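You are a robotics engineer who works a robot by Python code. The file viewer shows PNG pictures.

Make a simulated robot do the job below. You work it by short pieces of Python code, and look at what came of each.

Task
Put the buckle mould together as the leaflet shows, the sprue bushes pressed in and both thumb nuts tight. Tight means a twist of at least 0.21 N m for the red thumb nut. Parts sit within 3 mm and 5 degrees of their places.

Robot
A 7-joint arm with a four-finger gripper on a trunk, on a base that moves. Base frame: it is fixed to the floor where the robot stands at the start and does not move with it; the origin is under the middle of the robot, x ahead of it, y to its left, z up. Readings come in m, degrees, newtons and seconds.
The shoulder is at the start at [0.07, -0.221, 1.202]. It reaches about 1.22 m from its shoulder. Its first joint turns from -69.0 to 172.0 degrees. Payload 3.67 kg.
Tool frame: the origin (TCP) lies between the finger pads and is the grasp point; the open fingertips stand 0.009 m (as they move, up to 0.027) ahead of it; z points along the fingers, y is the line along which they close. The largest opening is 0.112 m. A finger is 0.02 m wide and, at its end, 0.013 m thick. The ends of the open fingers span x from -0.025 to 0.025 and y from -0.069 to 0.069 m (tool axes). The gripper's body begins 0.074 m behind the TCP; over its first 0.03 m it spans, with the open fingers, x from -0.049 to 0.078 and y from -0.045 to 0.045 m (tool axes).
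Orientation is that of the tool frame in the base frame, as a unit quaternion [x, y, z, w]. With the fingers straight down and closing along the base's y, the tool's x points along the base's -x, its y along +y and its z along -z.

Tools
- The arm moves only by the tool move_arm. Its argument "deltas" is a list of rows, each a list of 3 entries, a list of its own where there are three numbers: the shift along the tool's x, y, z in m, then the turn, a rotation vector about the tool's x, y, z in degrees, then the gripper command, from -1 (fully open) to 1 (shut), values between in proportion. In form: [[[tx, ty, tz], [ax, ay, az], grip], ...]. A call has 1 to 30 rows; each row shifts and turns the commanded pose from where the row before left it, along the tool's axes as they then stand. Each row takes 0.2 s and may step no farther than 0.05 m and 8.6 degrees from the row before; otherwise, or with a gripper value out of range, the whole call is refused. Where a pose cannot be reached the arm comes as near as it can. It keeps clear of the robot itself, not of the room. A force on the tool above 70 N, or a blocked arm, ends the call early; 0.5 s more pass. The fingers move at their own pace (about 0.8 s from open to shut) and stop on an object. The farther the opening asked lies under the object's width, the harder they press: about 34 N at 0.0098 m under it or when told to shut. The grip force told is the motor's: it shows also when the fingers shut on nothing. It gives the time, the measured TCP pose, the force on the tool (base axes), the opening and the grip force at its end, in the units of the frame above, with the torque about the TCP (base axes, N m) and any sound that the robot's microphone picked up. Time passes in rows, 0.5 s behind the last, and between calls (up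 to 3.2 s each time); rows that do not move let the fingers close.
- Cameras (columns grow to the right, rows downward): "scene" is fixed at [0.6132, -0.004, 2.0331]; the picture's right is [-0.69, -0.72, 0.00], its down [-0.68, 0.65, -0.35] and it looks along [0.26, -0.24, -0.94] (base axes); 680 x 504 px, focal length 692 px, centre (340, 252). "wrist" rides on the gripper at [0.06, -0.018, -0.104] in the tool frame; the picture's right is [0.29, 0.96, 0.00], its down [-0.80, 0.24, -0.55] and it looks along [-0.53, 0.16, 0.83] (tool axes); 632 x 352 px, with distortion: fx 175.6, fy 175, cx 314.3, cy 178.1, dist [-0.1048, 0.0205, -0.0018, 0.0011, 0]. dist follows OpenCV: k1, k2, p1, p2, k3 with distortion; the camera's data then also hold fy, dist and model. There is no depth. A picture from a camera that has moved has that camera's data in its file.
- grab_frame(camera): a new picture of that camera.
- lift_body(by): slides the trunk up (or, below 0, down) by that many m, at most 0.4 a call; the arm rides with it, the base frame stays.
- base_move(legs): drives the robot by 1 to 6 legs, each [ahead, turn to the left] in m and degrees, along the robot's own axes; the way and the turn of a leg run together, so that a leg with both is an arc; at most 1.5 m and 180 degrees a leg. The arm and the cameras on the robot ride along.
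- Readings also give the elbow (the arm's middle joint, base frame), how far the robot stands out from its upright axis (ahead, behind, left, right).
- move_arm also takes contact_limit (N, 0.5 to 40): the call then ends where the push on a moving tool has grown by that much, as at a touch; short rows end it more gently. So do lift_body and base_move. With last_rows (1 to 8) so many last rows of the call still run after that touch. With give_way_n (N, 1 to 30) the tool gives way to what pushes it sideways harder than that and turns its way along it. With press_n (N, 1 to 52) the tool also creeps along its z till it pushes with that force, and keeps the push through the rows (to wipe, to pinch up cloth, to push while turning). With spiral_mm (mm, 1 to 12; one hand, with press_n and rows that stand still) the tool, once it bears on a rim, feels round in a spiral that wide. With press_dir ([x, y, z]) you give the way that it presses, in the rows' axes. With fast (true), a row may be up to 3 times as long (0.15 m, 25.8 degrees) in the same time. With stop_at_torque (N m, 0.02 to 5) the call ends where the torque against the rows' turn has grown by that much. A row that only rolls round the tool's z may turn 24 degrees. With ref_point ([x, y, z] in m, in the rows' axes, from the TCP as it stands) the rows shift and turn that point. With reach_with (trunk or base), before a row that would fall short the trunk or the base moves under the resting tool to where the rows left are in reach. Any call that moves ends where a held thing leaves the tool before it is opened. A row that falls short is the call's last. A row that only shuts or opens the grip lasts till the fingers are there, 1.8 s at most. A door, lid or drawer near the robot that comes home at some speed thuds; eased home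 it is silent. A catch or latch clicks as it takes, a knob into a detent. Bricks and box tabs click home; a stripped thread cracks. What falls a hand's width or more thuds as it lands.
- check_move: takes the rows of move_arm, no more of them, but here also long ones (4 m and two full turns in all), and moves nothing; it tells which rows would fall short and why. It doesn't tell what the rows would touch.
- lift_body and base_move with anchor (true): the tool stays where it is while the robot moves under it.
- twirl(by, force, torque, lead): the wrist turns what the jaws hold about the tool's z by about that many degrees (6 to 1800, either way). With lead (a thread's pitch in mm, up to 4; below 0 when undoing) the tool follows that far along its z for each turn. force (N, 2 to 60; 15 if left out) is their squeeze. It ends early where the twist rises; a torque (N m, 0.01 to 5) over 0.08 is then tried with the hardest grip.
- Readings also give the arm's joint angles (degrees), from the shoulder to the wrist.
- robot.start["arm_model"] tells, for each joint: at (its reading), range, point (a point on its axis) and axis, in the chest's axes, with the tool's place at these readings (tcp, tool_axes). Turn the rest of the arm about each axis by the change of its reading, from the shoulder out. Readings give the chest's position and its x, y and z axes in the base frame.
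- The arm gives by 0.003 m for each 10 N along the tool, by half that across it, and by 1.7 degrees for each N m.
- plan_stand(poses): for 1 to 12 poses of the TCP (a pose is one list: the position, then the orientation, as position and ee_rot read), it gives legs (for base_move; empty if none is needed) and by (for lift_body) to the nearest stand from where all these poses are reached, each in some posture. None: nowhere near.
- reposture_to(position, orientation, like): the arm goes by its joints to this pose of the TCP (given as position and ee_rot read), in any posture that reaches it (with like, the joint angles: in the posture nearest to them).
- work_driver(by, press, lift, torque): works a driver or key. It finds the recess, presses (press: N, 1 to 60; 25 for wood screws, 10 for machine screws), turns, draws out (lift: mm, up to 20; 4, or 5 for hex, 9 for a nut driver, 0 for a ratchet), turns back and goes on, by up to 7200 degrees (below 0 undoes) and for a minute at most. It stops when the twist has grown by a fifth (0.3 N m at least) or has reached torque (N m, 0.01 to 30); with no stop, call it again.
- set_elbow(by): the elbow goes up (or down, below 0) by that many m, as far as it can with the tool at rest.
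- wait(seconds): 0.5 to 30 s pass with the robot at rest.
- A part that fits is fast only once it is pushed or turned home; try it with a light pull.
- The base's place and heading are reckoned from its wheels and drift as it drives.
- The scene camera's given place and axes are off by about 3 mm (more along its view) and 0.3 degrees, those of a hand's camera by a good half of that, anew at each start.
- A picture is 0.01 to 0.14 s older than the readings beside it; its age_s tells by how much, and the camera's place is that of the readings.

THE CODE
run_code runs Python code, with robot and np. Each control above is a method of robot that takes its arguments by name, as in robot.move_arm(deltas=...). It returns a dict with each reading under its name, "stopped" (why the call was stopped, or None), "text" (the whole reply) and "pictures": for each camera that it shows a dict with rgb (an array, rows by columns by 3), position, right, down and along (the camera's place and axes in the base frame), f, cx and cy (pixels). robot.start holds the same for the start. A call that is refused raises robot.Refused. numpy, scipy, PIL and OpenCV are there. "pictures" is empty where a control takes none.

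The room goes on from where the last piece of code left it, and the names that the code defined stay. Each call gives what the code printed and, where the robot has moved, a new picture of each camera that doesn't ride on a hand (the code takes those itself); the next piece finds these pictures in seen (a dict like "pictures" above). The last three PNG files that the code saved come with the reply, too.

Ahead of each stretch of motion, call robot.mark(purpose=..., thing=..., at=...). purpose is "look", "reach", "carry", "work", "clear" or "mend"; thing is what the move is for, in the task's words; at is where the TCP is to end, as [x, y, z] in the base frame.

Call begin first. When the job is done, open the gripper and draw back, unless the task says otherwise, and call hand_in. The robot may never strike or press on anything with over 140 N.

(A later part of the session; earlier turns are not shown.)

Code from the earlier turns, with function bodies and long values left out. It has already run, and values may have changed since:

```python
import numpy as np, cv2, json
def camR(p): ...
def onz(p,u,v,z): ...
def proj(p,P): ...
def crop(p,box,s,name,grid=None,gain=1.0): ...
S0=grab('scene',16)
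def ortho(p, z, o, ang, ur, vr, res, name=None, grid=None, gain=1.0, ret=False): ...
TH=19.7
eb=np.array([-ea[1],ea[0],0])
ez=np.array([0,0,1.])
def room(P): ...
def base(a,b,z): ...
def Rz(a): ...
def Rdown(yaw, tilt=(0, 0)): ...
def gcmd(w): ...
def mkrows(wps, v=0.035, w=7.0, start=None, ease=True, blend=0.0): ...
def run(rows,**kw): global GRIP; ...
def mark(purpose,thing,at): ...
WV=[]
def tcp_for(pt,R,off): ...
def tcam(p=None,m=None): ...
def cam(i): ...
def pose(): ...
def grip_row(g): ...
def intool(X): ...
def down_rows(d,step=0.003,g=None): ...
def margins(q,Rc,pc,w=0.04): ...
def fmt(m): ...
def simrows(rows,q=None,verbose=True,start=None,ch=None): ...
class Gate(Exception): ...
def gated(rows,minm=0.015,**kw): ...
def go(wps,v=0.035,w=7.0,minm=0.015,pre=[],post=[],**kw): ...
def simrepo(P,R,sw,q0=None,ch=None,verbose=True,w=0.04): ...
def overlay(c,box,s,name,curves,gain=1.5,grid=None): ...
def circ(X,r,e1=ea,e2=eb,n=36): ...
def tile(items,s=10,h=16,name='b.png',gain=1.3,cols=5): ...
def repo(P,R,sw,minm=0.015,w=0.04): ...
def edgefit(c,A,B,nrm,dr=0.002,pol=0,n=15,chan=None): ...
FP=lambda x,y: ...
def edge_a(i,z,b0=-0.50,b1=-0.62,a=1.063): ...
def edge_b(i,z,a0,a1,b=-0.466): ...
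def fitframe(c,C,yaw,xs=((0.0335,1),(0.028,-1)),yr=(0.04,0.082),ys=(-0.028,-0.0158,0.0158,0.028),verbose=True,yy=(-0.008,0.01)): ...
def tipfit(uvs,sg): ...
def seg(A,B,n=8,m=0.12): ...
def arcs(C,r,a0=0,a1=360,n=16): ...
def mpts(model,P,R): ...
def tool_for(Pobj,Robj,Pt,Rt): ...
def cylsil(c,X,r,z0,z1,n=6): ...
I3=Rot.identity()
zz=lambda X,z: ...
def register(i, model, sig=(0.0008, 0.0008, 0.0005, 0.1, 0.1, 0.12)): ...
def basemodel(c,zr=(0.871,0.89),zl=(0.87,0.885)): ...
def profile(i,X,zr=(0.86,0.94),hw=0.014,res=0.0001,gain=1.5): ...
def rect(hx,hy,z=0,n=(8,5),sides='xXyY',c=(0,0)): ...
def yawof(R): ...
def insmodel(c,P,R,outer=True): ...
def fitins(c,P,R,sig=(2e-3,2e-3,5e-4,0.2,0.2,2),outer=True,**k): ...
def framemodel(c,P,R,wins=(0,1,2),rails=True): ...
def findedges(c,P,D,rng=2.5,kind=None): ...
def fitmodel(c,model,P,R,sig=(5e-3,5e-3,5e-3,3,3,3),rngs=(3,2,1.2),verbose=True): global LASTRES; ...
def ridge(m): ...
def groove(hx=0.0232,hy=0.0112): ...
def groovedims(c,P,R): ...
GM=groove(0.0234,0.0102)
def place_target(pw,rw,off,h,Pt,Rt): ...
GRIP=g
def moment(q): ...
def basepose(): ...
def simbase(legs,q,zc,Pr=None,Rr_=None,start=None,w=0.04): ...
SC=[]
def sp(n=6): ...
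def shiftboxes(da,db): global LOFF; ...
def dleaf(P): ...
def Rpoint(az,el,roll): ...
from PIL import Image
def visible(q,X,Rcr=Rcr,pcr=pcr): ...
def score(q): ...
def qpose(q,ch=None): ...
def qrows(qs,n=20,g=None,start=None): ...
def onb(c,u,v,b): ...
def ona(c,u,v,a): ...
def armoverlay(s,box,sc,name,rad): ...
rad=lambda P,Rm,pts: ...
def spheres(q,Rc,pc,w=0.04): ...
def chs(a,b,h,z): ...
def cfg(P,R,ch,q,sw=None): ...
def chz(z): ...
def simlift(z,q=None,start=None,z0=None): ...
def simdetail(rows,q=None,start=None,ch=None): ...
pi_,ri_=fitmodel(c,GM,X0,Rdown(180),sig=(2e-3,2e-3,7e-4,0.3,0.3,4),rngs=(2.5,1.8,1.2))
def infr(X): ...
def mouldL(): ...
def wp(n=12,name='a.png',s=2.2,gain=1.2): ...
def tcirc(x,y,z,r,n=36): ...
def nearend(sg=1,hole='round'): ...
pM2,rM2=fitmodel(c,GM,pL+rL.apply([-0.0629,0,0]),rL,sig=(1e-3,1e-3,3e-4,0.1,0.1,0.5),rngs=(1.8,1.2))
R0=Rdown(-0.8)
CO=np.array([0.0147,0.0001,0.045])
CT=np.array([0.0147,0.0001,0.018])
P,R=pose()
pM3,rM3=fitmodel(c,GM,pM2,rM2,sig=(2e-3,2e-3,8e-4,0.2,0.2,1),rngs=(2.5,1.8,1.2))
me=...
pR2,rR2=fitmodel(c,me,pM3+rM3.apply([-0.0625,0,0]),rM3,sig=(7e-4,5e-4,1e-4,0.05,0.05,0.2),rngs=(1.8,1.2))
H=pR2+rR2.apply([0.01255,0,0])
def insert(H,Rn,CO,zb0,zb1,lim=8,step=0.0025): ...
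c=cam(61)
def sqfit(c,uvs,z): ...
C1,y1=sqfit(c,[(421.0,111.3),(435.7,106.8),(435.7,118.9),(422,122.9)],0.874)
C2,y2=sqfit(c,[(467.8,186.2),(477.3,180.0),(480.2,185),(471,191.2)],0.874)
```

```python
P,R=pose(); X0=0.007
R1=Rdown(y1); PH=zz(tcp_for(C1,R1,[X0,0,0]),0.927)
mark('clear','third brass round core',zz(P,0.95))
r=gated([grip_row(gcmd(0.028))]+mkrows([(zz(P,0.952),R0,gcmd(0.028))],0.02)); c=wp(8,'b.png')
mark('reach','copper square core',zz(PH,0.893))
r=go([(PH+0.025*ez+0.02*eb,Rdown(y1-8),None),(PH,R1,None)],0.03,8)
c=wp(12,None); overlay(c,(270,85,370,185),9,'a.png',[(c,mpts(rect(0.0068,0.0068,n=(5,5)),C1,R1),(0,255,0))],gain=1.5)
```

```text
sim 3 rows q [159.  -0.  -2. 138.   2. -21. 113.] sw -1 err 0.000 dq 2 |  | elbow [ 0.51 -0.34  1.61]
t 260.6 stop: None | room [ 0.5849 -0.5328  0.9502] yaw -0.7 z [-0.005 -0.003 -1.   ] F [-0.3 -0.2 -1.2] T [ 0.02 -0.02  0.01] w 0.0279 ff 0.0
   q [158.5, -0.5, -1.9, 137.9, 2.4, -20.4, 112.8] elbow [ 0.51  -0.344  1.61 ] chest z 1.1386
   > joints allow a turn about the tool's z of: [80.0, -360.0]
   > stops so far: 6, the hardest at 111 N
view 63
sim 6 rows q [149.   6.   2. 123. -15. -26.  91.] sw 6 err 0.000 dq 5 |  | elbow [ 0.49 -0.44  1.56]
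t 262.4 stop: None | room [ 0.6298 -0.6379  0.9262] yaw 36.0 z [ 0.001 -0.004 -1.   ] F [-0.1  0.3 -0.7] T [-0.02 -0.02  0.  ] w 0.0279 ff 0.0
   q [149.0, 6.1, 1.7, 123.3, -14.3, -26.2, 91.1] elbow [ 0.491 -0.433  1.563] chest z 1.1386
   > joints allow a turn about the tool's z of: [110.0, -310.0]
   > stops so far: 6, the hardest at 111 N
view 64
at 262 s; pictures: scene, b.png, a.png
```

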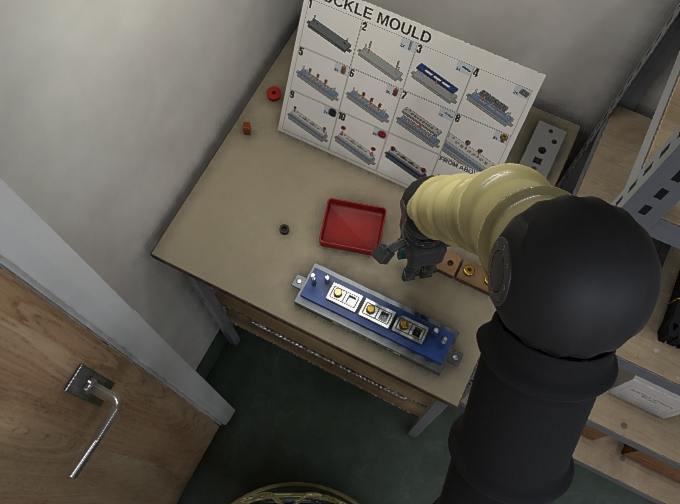

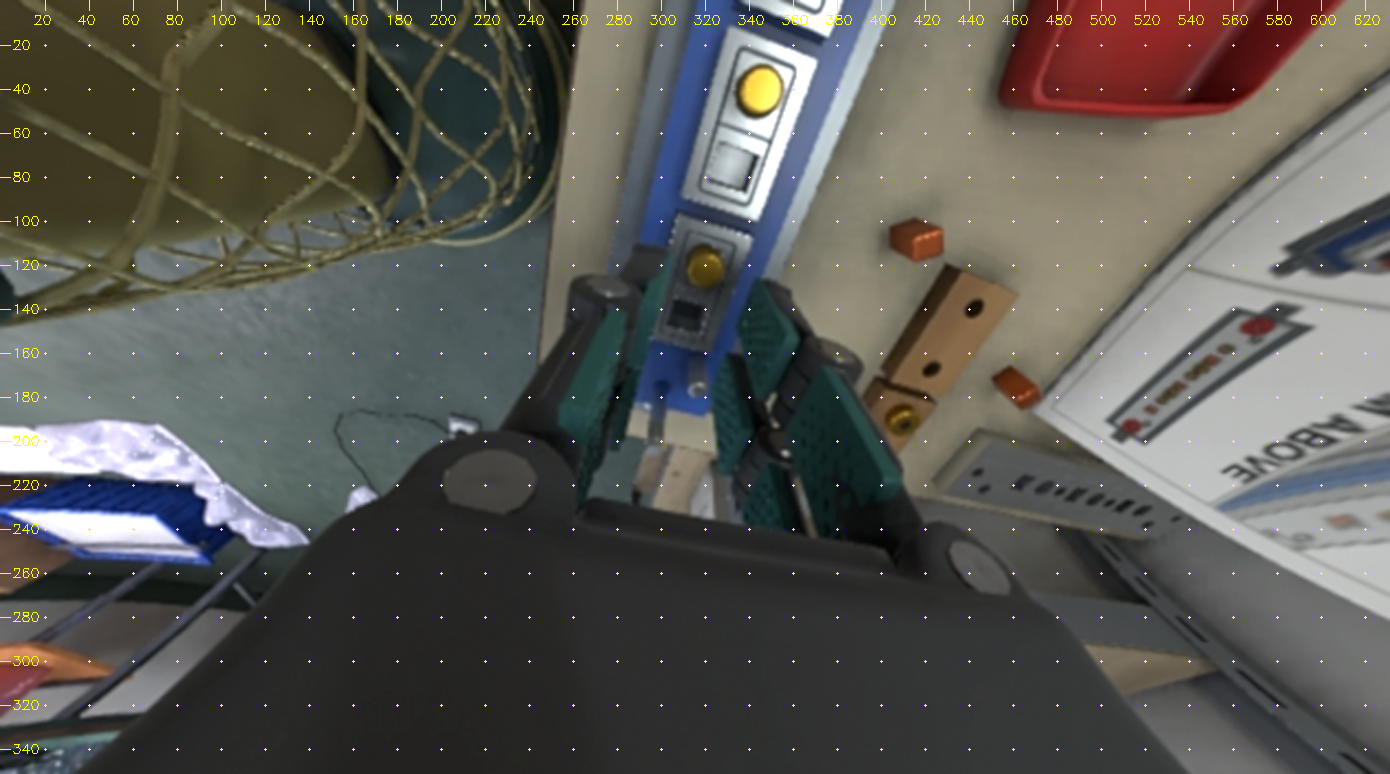

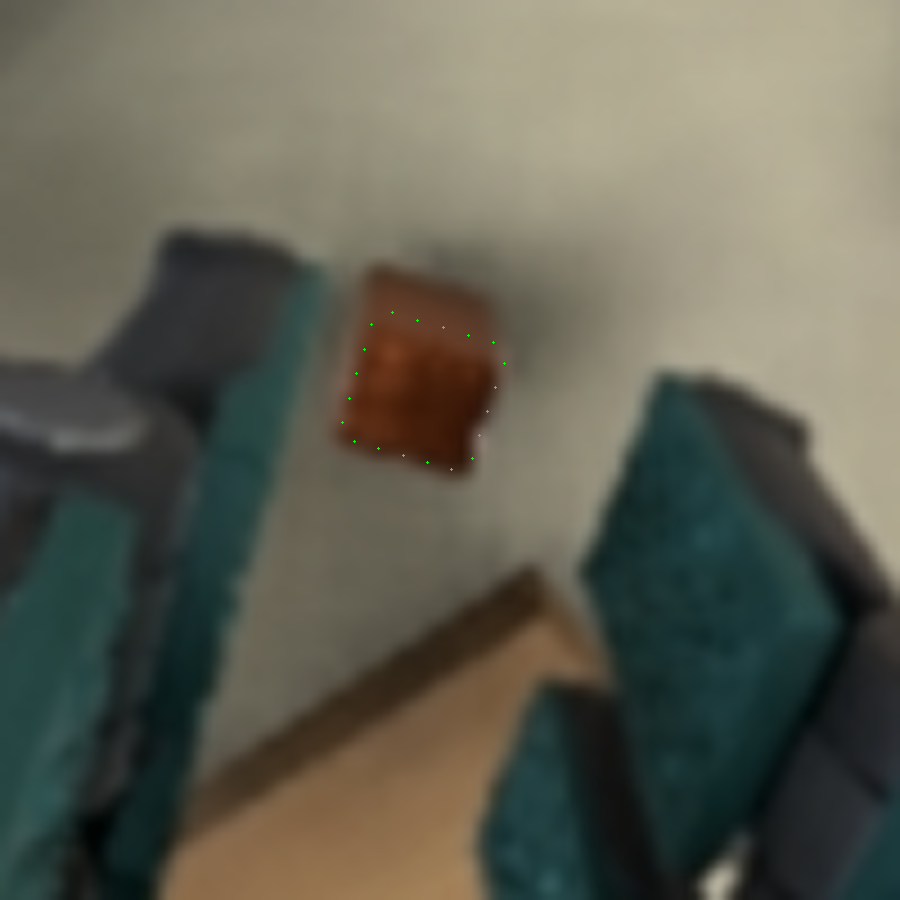

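```python
SQ=rect(0.0067,0.0067,n=(6,6),sides='xyY')+[(a+[0,0,0.026],d) for a,d in rect(0.0066,0.0066,n=(6,6),sides='X')]
c=cam(64); C1,r1=fitmodel(c,SQ,C1,R1,sig=(1.5e-3,1.5e-3,3e-4,0.1,0.1,3),rngs=(2,1.5,1.2)); print(room(C1),yawof(r1),LASTRES.round(1))
R1=Rdown(yawof(r1)); Pg=zz(tcp_for(C1,R1,[X0,0,0]),0.8932)
mark('reach','copper square core',Pg)
r=go([(zz(Pg,0.912),R1,None),(Pg,R1,None)],0.012,5,contact_limit=8)
assert not r['stopped']
r=run([grip_row(gcmd(0.017)),grip_row(gcmd(0.0085)),grip_row(gcmd(0.0085))])
c=wp(12,None); P,R=pose(); tc=tcam(WV[-1]); print(intool(C1))
ct=intool(C1)*[1,0,1]
overlay(tc,(297,115,342,160),20,'a.png',[(tc,mpts(rect(0.0067,0.0067,n=(7,7)),ct,I3),(255,255,0)),(tc,mpts(rect(0.0067,0.0067,z=0.026,n=(7,7)),ct,I3),(0,255,0))],gain=2.2)
```

```text
fit d mm [-1.18 -0.23  0.02] deg [-0.   -0.02 -1.65] n 24 / 24 med px 0.28
[ 0.6355 -0.6314  0.874 ] 37.79317399848007 [-0.   0.1  0.1  0.1  0.2  0.4 -0.5 -0.1  0.1 -0.4 -0.6 -0.1  0.4  0.
  0.4  0.5  0.3  0.2 -0.3 -0.5 -0.3 -0.6 -0.3 -0.6]
sim 4 rows q [145.   6.   2. 123. -15. -23.  90.] sw 6 err 0.000 dq 1 |  | elbow [ 0.5  -0.46  1.54]
t 264.2 stop: None | room [ 0.6295 -0.6352  0.8939] yaw 37.7 z [-0.004 -0.003 -1.   ] F [-0.3 -0.2 -1. ] T [ 0.01 -0.   -0.01] w 0.0279 ff 0.0
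   q [145.5, 5.6, 1.5, 123.4, -14.8, -22.7, 89.9] elbow [ 0.504 -0.456  1.546] chest z 1.1386
   > joints allow a turn about the tool's z of: [120.0, -310.0]
   > stops so far: 6, the hardest at 111 N
t 265.4 stop: None | room [ 0.6301 -0.6358  0.8928] yaw 37.7 z [-0.002 -0.002 -1.   ] F [ 0.1 -0.   0.9] T [0.03 0.01 0.01] w 0.0154 ff 21.1
   q [145.5, 5.7, 1.5, 123.4, -14.8, -22.7, 89.9] elbow [ 0.505 -0.458  1.544] chest z 1.1386
   > mean force: [0.08, 0.05, 0.3]
   > joints allow a turn about the tool's z of: [120.0, -310.0]
   > stops so far: 6, the hardest at 111 N
view 65
[ 0.0064 -0.0004  0.0192]
at 265 s; pictures: scene, a.png
```

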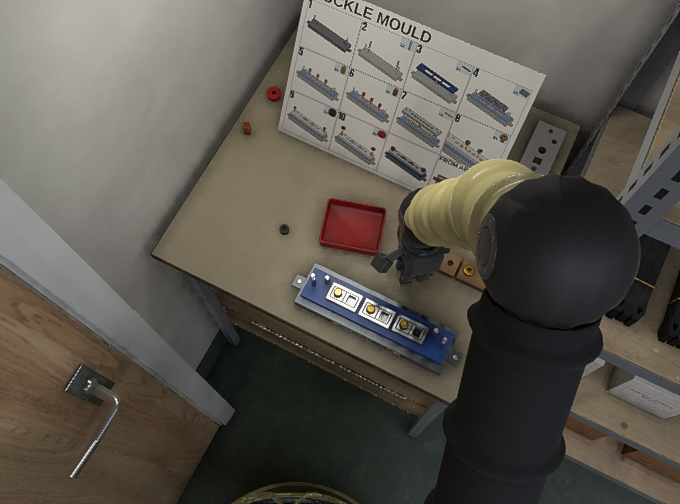

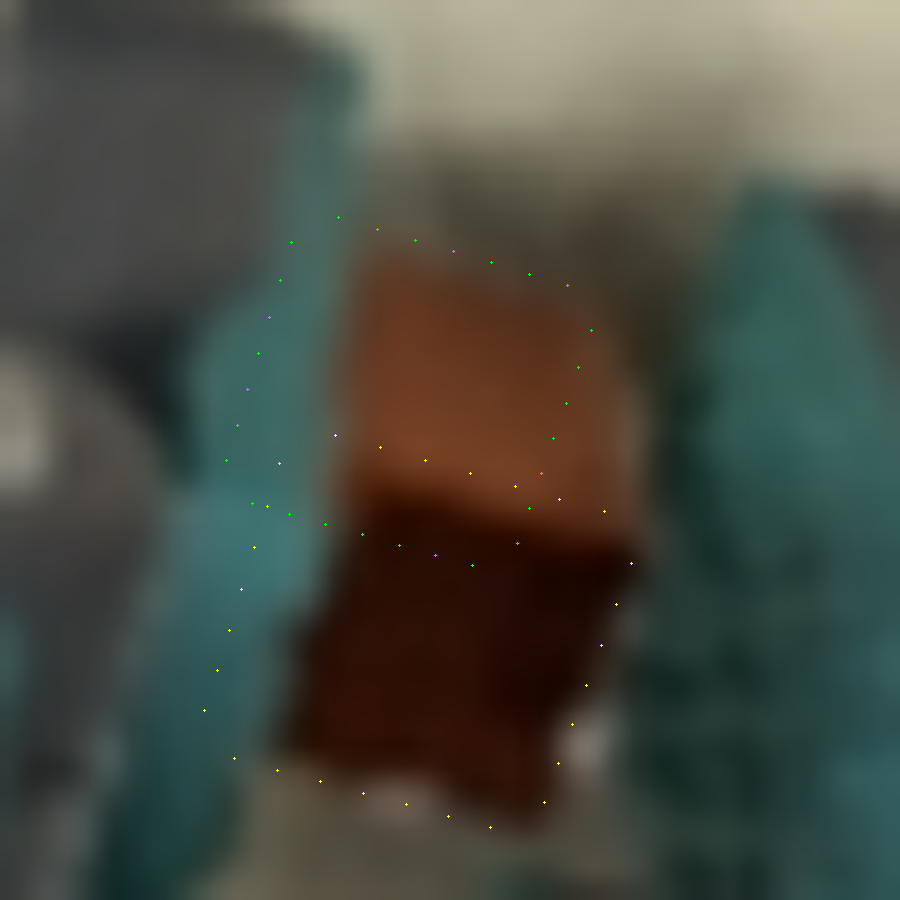

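```python
CO=np.array([0.0062,0.0,0.045]); CT=np.array([0.0062,0,0.019]); R0=Rdown(-0.9)
HS=pM3+rM3.apply([-0.0125,0,0]); PH=zz(tcp_for(HS,R0,[CO[0],0,0]),0.9435)
mark('carry','copper square core',zz(PH,0.92)); P,R=pose()
r=go([(zz(P,0.935)+0.008*eb,Rdown(30),None),(PH+0.012*ez-0.03*eb,Rdown(4),None),(PH,R0,None)],[0.02,0.03,0.02],7)
c=wp(12,None); P,R=pose()
pL,rL=fitmodel(c,GM,pM3+rM3.apply([0.0628,0,0]),rM3,sig=(2e-3,2e-3,8e-4,0.2,0.2,1),rngs=(2.5,1.8,1.2))
crop(c,(280,20,390,180),6,'a.png',10,1.3)
```

```text
sim 9 rows q [156.  -3.   3. 135.   6. -21. 115.] sw -2 err 0.000 dq 4 |  | elbow [ 0.54 -0.35  1.6 ]
t 267.6 stop: None | room [ 0.6311 -0.5342  0.9453] yaw -0.7 z [-0.001  0.006 -1.   ] F [ 0.   0.1 -0.7] T [-0.01  0.    0.01] w 0.0154 ff 21.1
   q [156.3, -3.3, 2.6, 135.1, 5.5, -21.6, 115.1] elbow [ 0.545 -0.345  1.597] chest z 1.1388
   > joints allow a turn about the tool's z of: [70.0, -360.0]
   > stops so far: 6, the hardest at 111 N
view 66
fit d mm [-0.87  1.8  -0.38] deg [-0.   -0.    0.05] n 27 / 31 med px 0.01
at 268 s; pictures: scene, a.png
```

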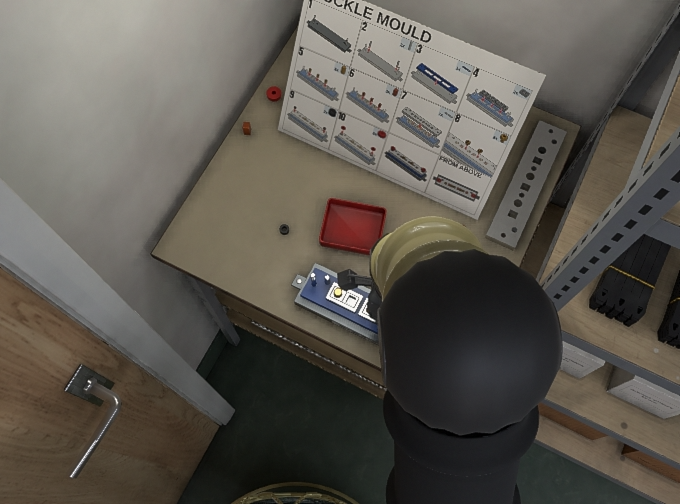

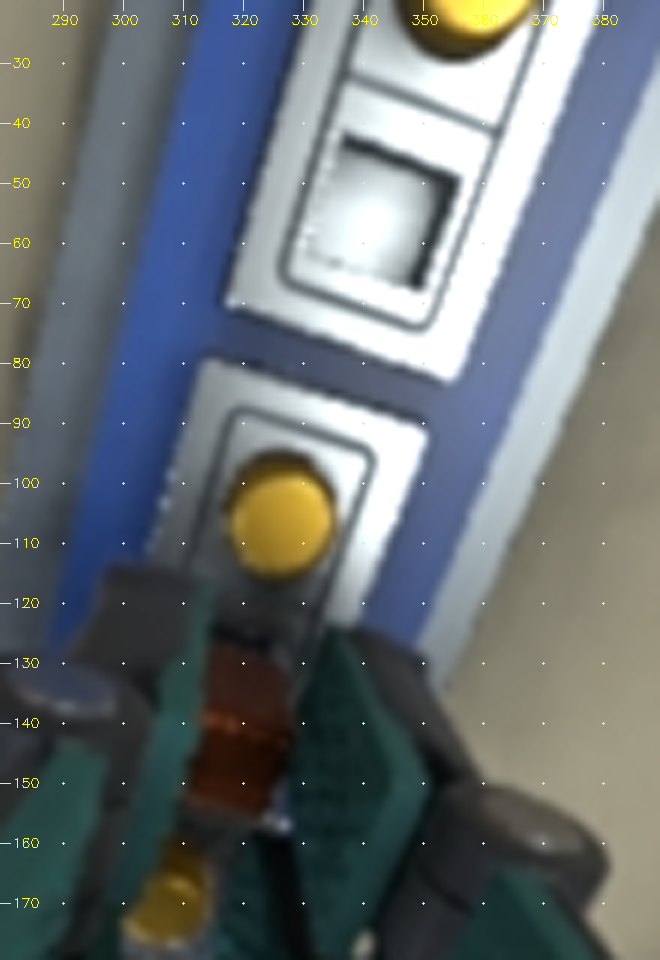

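```python
c=cam(66); P,R=pose()
def farend(): return ridge(seg([0.0234,-0.0102,0],[0.0234,0.0102,0],7,0.15)+seg([0.0205,0.0102,0],[0.001,0.0102,0],8,0)+seg([0.0205,-0.0102,0],[0.005,-0.0102,0],6,0))
pM4,rM4=fitmodel(c,farend(),pL+rL.apply([-0.0629,0,0]),rL,sig=(7e-4,7e-4,1e-4,0.05,0.05,0.4),rngs=(1.8,1.2)); print(LASTRES.round(1))
H=pM4+rM4.apply([-0.0126,0,0]); print('hole',room(H),yawof(rM4),'core',room(P+R.apply(CO)),yawof(R))
sq=lambda h,z=0:rect(h,h,z=z,n=(7,7))
overlay(c,(297,112,342,160),19,'a.png',[(c,mpts(GM,pM4,rM4),(255,0,0)),(c,mpts(sq(0.0072),H,rM4),(0,255,255)),(c,mpts(sq(0.0067),P+R.apply(CT),R),(255,255,0)),(c,mpts(sq(0.0067),P+R.apply(CO),R),(0,255,0))],gain=2.4)
```

```text
fit d mm [-0.02 -0.71  0.  ] deg [ 0.  0. -0.] n 21 / 21 med px 0.01
[-0.  -0.  -0.  -0.  -0.  -0.  -0.  -0.  -0.   0.1  0.1  0.1 -0.  -0.1
 -0.2 -0.  -0.  -0.  -0.1 -0.  -0. ]
hole [ 0.6385 -0.5336  0.8904] -0.9668258163104554 core [ 0.6386 -0.5331  0.8992] -0.704765392885146
at 268 s; pictures: a.png
```

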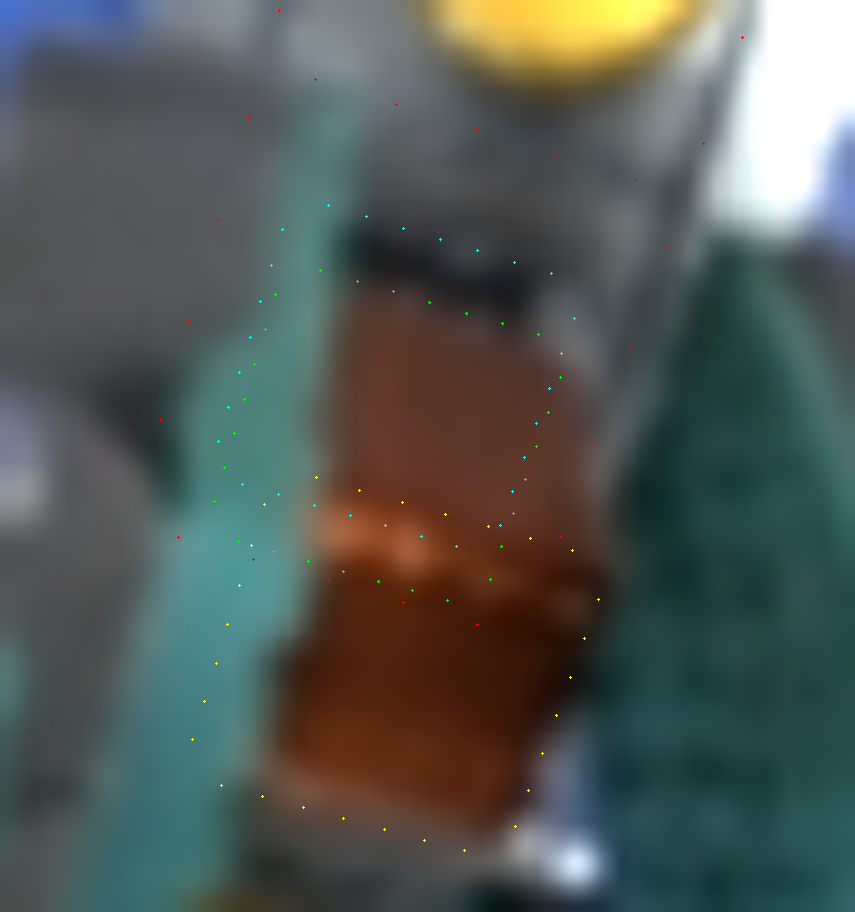

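```python
mark('carry','copper square core',tcp_for(zz(H,0.875),R0,CO))
r=insert(H,Rdown(-0.95),CO,0.8945,0.873)
c=wp(10,None); crop(c,(270,85,370,185),9,'a.png',10,1.8)
```

```text
shift [-0.1 -0.2 -4.7]
sim 12 rows q [153.  -3.   3. 135.   6. -18. 115.] sw -2 err 0.000 dq 1 |  | elbow [ 0.55 -0.37  1.59]
t 269.6 stop: stopped in row 7: the force on the tool changed by as much as was asked; the commanded pose now lies on the row's line, as far along as the tool got | room [ 0.634  -0.5328  0.9337] yaw -1.2 z [ 0.001 -0.004 -1.   ] F [ 0.3 -2.  -1.3] T [-0.07  0.   -0.02] w 0.0154 ff 21.5
   q [155.3, -3.5, 2.6, 135.4, 6.1, -19.5, 115.1] elbow [ 0.549 -0.356  1.595] chest z 1.1387
   > joints allow a turn about the tool's z of: [60.0, -360.0]
   > stops so far: 6, the hardest at 111 N
   > stopped in row 7: the force on the tool changed by as much as was asked; the commanded pose now lies on the row's line, as far along as the tool got
bottom at [ 0.6403 -0.5331  0.8887]
view 67
at 270 s; pictures: scene, a.png
```

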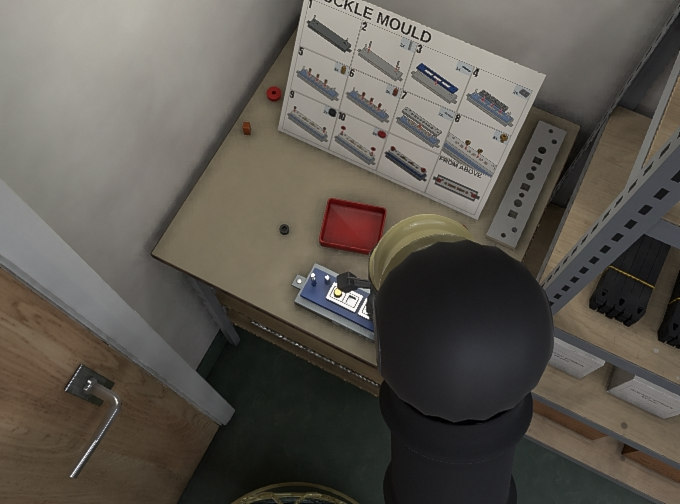

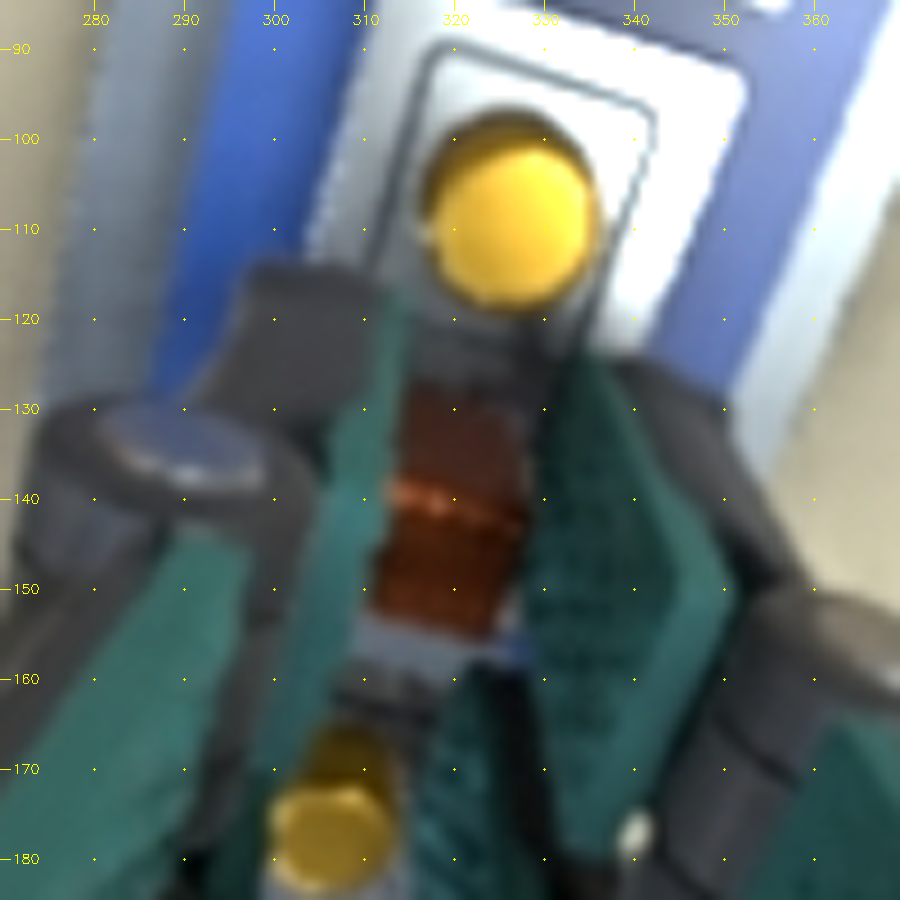

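```python
c=cam(67); P,R=pose()
pM4,rM4=fitmodel(c,farend(),pM4,rM4,sig=(1.5e-3,1.5e-3,7e-4,0.1,0.1,0.5),rngs=(2.5,1.8,1.2)); print(LASTRES.round(1))
H=pM4+rM4.apply([-0.0126,0,0]); print('hole',room(H),yawof(rM4),'core',room(P+R.apply(CO)),yawof(R), 'tool',intool(H))
overlay(c,(297,112,342,160),19,'a.png',[(c,mpts(GM,pM4,rM4),(255,0,0)),(c,mpts(sq(0.0072),H,rM4),(0,255,255)),(c,mpts(sq(0.0067),P+R.apply(CT),R),(255,255,0)),(c,mpts(sq(0.0067),P+R.apply(CO),R),(0,255,0))],gain=2.8)
# true size of a square hole, from the left insert seen from straight above
c6=cam(66); ortho(c6,0.8904,pL,TH+yawof(rL),(-0.03,0.005),(-0.018,0.018),0.00004,'b.png',0.005,0.9)
```

```text
fit d mm [-0.    0.12  0.13] deg [0.   0.   0.08] n 14 / 21 med px 0.01
[ nan  nan  nan  nan  nan  nan  nan -0.  -0.   0.1 -0.  -0.  -0.1 -0.1
 -0.3 -0.  -0.  -0.   0.2  0.2 -0. ]
hole [ 0.6385 -0.5337  0.8902] -1.0482571916956716 core [ 0.6408 -0.5336  0.8887] -1.1859128428274124 tool [0.0039 0.0001 0.0434]
at 270 s; pictures: a.png, b.png
```

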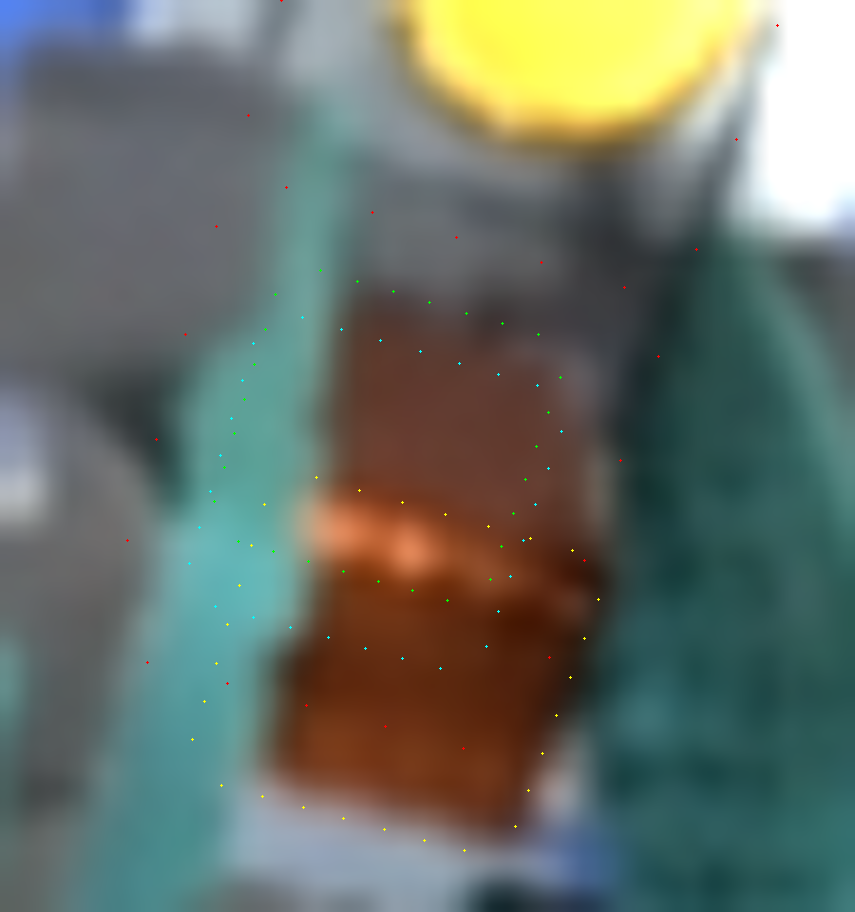

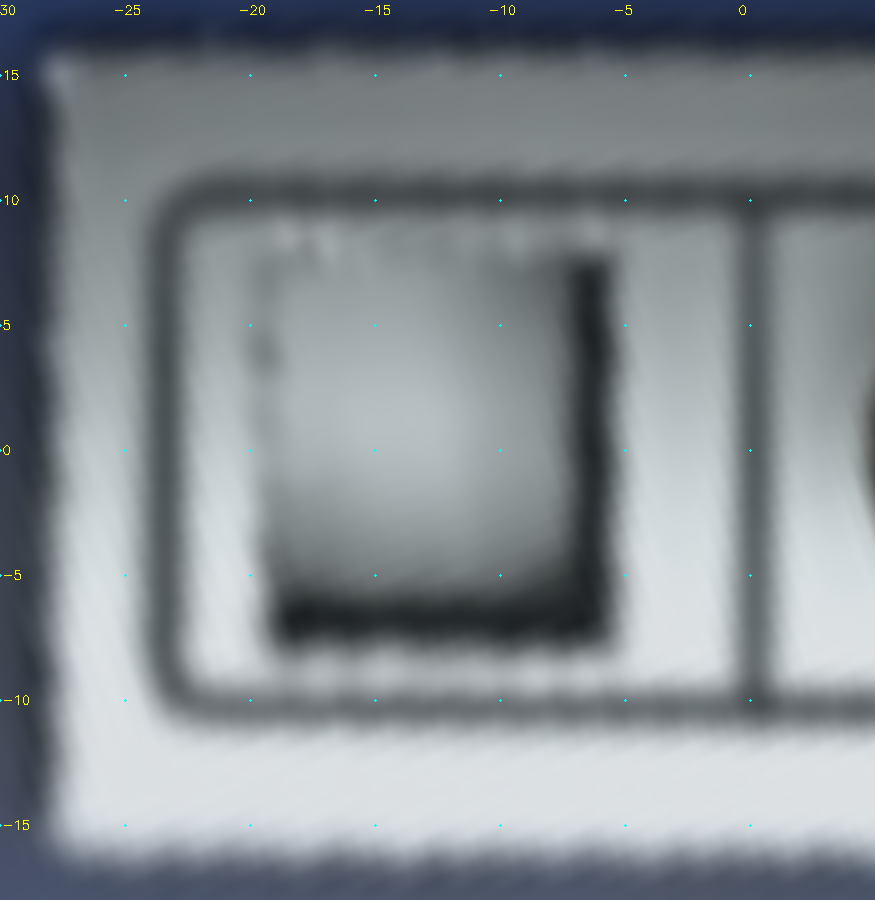

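```python
Xg=onz(c,330.5,93.6,0.890); print(room(Xg)); p0=Xg-rM4.apply([0.0234,0,0]); p0=pM4+rM4.apply([rM4.inv().apply(p0-pM4)[0],0,0])
pM4,rM4=fitmodel(c,farend(),p0,rM4,sig=(1.5e-3,1.5e-3,7e-4,0.1,0.1,0.5),rngs=(2.5,1.8,1.2)); print(LASTRES.round(1))
H=pM4+rM4.apply([-0.0126,0,0]); print('hole',room(H),yawof(rM4),'core',room(P+R.apply(CO)),yawof(R), 'tool',intool(H))
A=[ortho(cam(64),0.874,C1,TH+yawof(r1),(-0.014,0.018),(-0.016,0.016),0.00008,None,0.002,1.8),
   ortho(cam(61),0.874,C1,TH+yawof(r1),(-0.016,0.016),(-0.016,0.016),0.00008,None,0.002,1.4),
   ortho(cam(63),0.874,C1,TH+yawof(r1),(-0.016,0.016),(-0.016,0.016),0.00008,None,0.002,1.4)]
Image.fromarray(np.hstack([a[:400,:400] for a in A])).save('a.png')
t41=tcam(WV[41])
B=[ortho(cam(41),0.8706,pi_,TH+yawof(ri_),(-0.028,0.004),(-0.016,0.016),0.00008,None,0.002,2.2),ortho(cam(61),0.8901,pM3,TH+yawof(rM3),(-0.028,0.004),(-0.016,0.016),0.00008,None,0.002,0.9),ortho(cam(58),0.8901,pM2+rM2.apply([0.063,0,0]),TH+yawof(rM2),(-0.028,0.004),(-0.016,0.016),0.00008,None,0.002,0.9)]
Image.fromarray(np.hstack([a[:400,:400] for a in B])).save('b.png')
```

```text
[ 0.6759 -0.5345  0.89  ]
fit d mm [0.45 0.   0.09] deg [0.   0.   0.05] n 21 / 21 med px 0.03
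[ 0.  -0.1 -0.1  0.   0.   0.   0.  -0.  -0.   0.1 -0.  -0.  -0.1 -0.2
  0.   0.1  0.1 -0.1 -0.   0.1 -0. ]
hole [ 0.6403 -0.5337  0.8902] -1.1014934317098306 core [ 0.6408 -0.5336  0.8887] -1.1859128428274124 tool [0.0058 0.0001 0.0435]
at 270 s; pictures: a.png, b.png
```

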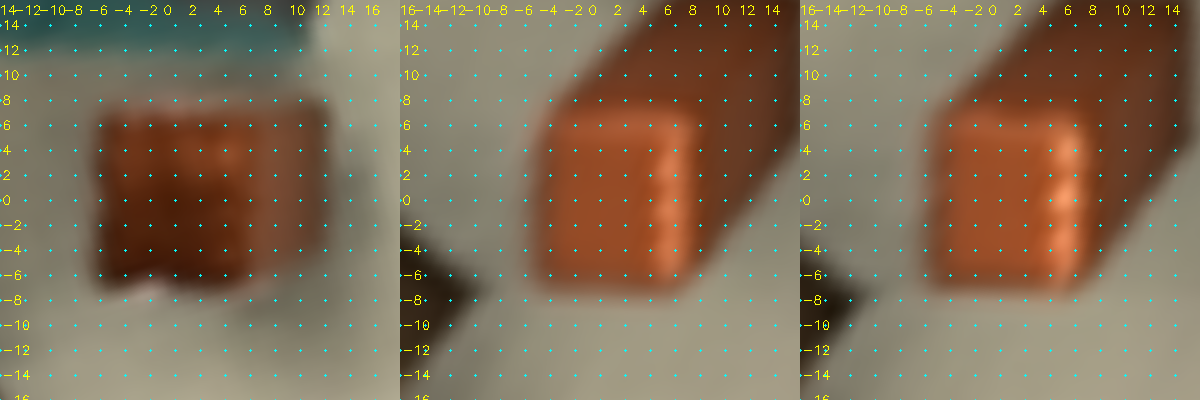

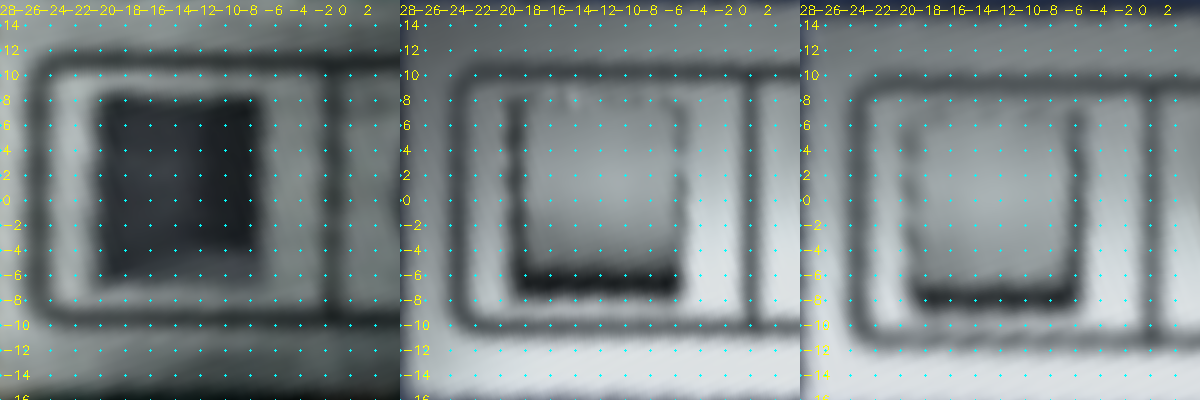

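```python
CO=np.array([0.0062,-0.0004,0.0445]); P,R=pose(); d=intool(H)-CO; print(d)
mark('carry','copper square core',tcp_for(zz(H,0.875),R,CO))
rows=[[[float(d[0]),float(d[1]),-0.0008],[0,0,0],GRIP],grip_row(GRIP)]+down_rows(0.003,0.001)+down_rows(0.014,0.0025)
r=gated(rows,contact_limit=8); P,R=pose(); print('bottom at',room(P+R.apply(CO)).round(4))
c=wp(10,None); crop(c,(270,85,370,185),9,'a.png',10,1.8)
```

```text
[-0.0004  0.0005 -0.001 ]
sim 11 rows q [153.  -3.   3. 135.   6. -17. 115.] sw -2 err 0.000 dq 0 |  | elbow [ 0.56 -0.37  1.59]
t 272.1 stop: None | room [ 0.6327 -0.5337  0.9188] yaw -1.1 z [ 0.002  0.002 -1.   ] F [ 0.1  1.5 -1.4] T [ 0.01 -0.03  0.02] w 0.0154 ff 21.2
   q [153.4, -3.3, 2.5, 135.3, 6.3, -17.9, 114.7] elbow [ 0.557 -0.372  1.586] chest z 1.1388
   > joints allow a turn about the tool's z of: [70.0, -360.0]
   > stops so far: 6, the hardest at 111 N
bottom at [ 0.639  -0.5334  0.8743]
view 68
at 272 s; pictures: scene, a.png
```

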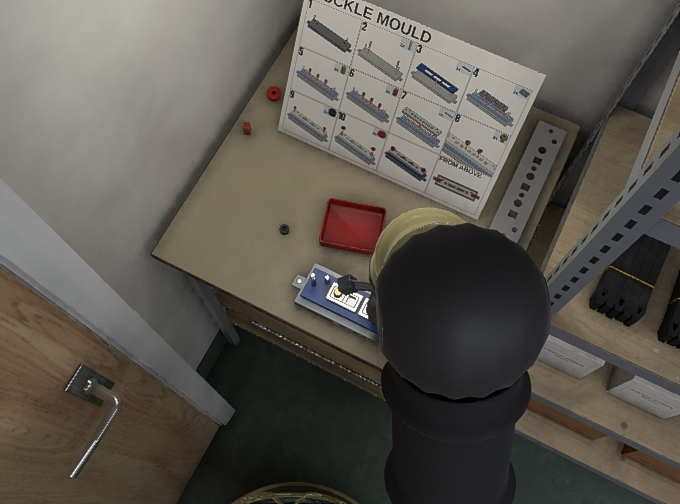

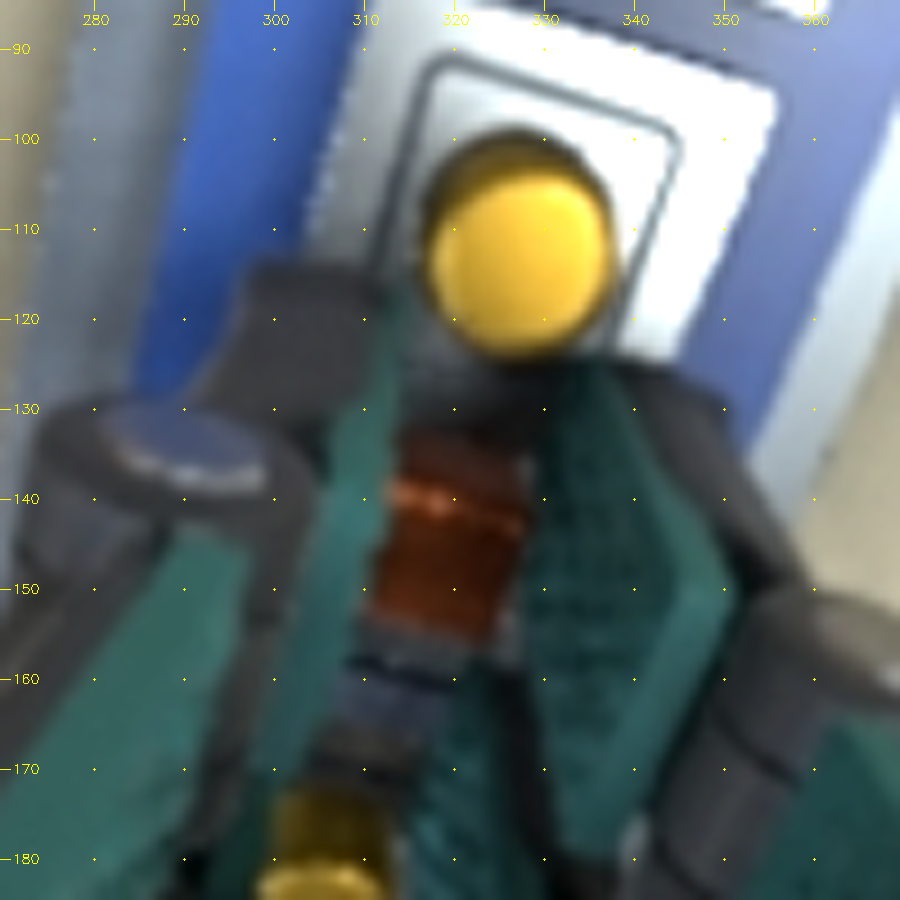

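```python
def orth_at(i,X,yaw,gain=1.4,h=0.018):
    c=cam(i); return ortho(c,X[2],X,TH+yaw,(-h,h),(-h,h),2*h/400,None,0.004,gain)[:400,:400]
for i in range(len(WV)):
    c=cam(i); 
    for n,X in(('cu2',C2),('cu3',base(1.034,-0.765,0.874))):
        d=np.array(X)-c['position']; Z=d@camR(c); uv=proj(c,X)[0]
        if Z[2]>0 and np.hypot(*Z[:2])<2*Z[2] and 0<uv[0]<632 and 0<uv[1]<225 and np.linalg.norm(d)<0.36: print(i,n,round(np.linalg.norm(d),3),'el %.0f'%np.degrees(np.arcsin(-d[2]/np.linalg.norm(d))),uv.round())
```

```text
3 cu2 0.206 el 67 [244. 103.]
4 cu2 0.154 el 63 [234. 110.]
5 cu2 0.28 el 37 [182. 196.]
6 cu2 0.264 el 32 [171. 209.]
7 cu2 0.213 el 60 [342. 162.]
8 cu2 0.175 el 52 [350. 186.]
9 cu2 0.26 el 45 [289. 208.]
13 cu3 0.321 el 44 [333. 215.]
19 cu2 0.328 el 37 [432. 204.]
20 cu2 0.311 el 34 [441. 215.]
21 cu2 0.311 el 34 [440. 215.]
23 cu2 0.327 el 37 [432. 202.]
24 cu2 0.251 el 42 [342. 220.]
29 cu2 0.259 el 38 [76. 68.]
30 cu2 0.253 el 37 [60. 66.]
31 cu2 0.253 el 36 [57. 65.]
32 cu2 0.284 el 44 [125.  72.]
36 cu3 0.356 el 47 [283. 203.]
37 cu3 0.327 el 52 [599. 121.]
58 cu2 0.324 el 37 [433. 217.]
61 cu2 0.296 el 35 [474. 186.]
62 cu2 0.281 el 32 [486. 196.]
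63 cu2 0.299 el 37 [467. 180.]
64 cu2 0.237 el 41 [335. 224.]
66 cu2 0.307 el 34 [449. 209.]
67 cu2 0.303 el 32 [452. 214.]
68 cu2 0.294 el 30 [460. 222.]
at 272 s; pictures: none, as the robot has not moved
```

```python
A=[orth_at(i,base(0.576,-0.749,0.874),-25) for i in(3,4,7)]
B=[orth_at(i,base(1.032,-0.765,0.874),25,1.6,0.024) for i in(13,37,35)]
Image.fromarray(np.vstack([np.hstack(A),np.hstack(B)])).save('a.png')
```

```text
at 272 s; pictures: a.png
```

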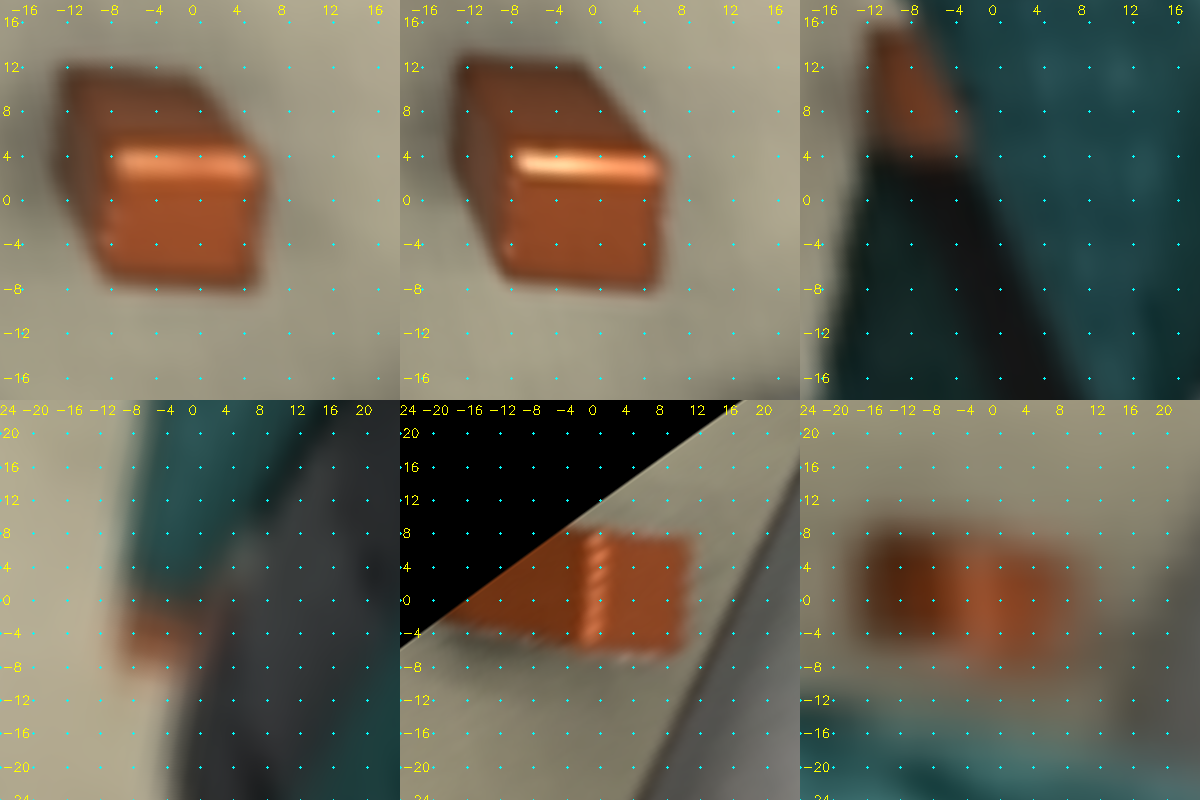

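```python
P,R=pose(); R2=Rdown(61.5); PH=zz(tcp_for(C2,R2,[X0,0,0]),0.925)
rows1=[grip_row(gcmd(0.028))]+mkrows([(zz(P,0.95),R0,gcmd(0.028)),(base(0.61,-0.63,0.955),Rdown(25),None),(PH+0.018*ez+0.02*eb,Rdown(55),None),(PH,R2,None)],[0.02,0.035,0.035,0.025],8)
q,m,e=simrows(rows1)
simrows(mkrows([(zz(PH,0.893),R2,None)],0.012,start=(PH,R2)),q,start=(PH,R2))
```

```text
sim 12 rows q [144.  19.   1. 110. -27. -36.  67.] sw 16 err 0.000 dq 6 | rack -28 leaf 28 | elbow [ 0.4  -0.5   1.52]
sim 4 rows q [141.  18.   1. 110. -28. -33.  67.] sw 15 err 0.000 dq 1 | rack -29 leaf 16 | elbow [ 0.41 -0.52  1.5 ]
at 272 s; pictures: none, as the robot has not moved
```

```python
P,R=pose(); mark('clear','copper square core',zz(P,0.955))
r=gated([grip_row(gcmd(0.028))]+mkrows([(zz(P,0.955),R0,gcmd(0.028))],0.02)); c=wp(8,None); crop(c,(280,20,390,200),5,'b.png',10,1.4)
PH=zz(tcp_for(C2,R2,[X0,0,0]),0.935)
mark('reach','second copper square core',zz(PH,0.893))
r=repo(PH,R2,-10,w=0.028)
c=wp(12,None); overlay(c,(270,85,370,185),9,'a.png',[(c,mpts(rect(0.0064,0.0074,n=(5,5)),C2,R2),(0,255,0))],gain=1.5)
```

```text
sim 3 rows q [158.  -4.   2. 135.   6. -23. 115.] sw -2 err 0.000 dq 2 |  | elbow [ 0.54 -0.34  1.61]
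t 273.4 stop: None | room [ 0.6318 -0.5324  0.9559] yaw -1.2 z [-0.003 -0.006 -1.   ] F [0.3 0.1 0.5] T [-0.02 -0.02  0.04] w 0.0284 ff 0.1
   q [158.0, -4.2, 2.4, 135.3, 6.8, -22.5, 114.6] elbow [ 0.543 -0.331  1.608] chest z 1.1388
   > joints allow a turn about the tool's z of: [60.0, -360.0]
   > stops so far: 6, the hardest at 111 N
view 69
repo q [143.  -1. -15. 110.  17. -35.  29.] sw -10 err 0.000 | leaf 33
[[0.632, -0.555, 0.954, 0.144], [0.626, -0.6, 0.95, 0.235], [0.617, -0.645, 0.945, 0.422], [0.603, -0.689, 0.941, 0.408], [0.586, -0.732, 0.937, 0.185]]
t 276.3 stop: None | room [ 0.5757 -0.7538  0.9332] yaw 61.5 z [ 0.001 -0.004 -1.   ] F [0.4 0.3 0.4] T [-0.02  0.02 -0.03] w 0.0284 ff 0.1
   q [142.8, -0.9, -14.2, 110.4, 16.7, -34.4, 29.7] elbow [ 0.557 -0.449  1.533] chest z 1.1388
   > stops so far: 6, the hardest at 111 N
   swivel -9
view 70
at 276 s; pictures: scene, b.png, a.png
```

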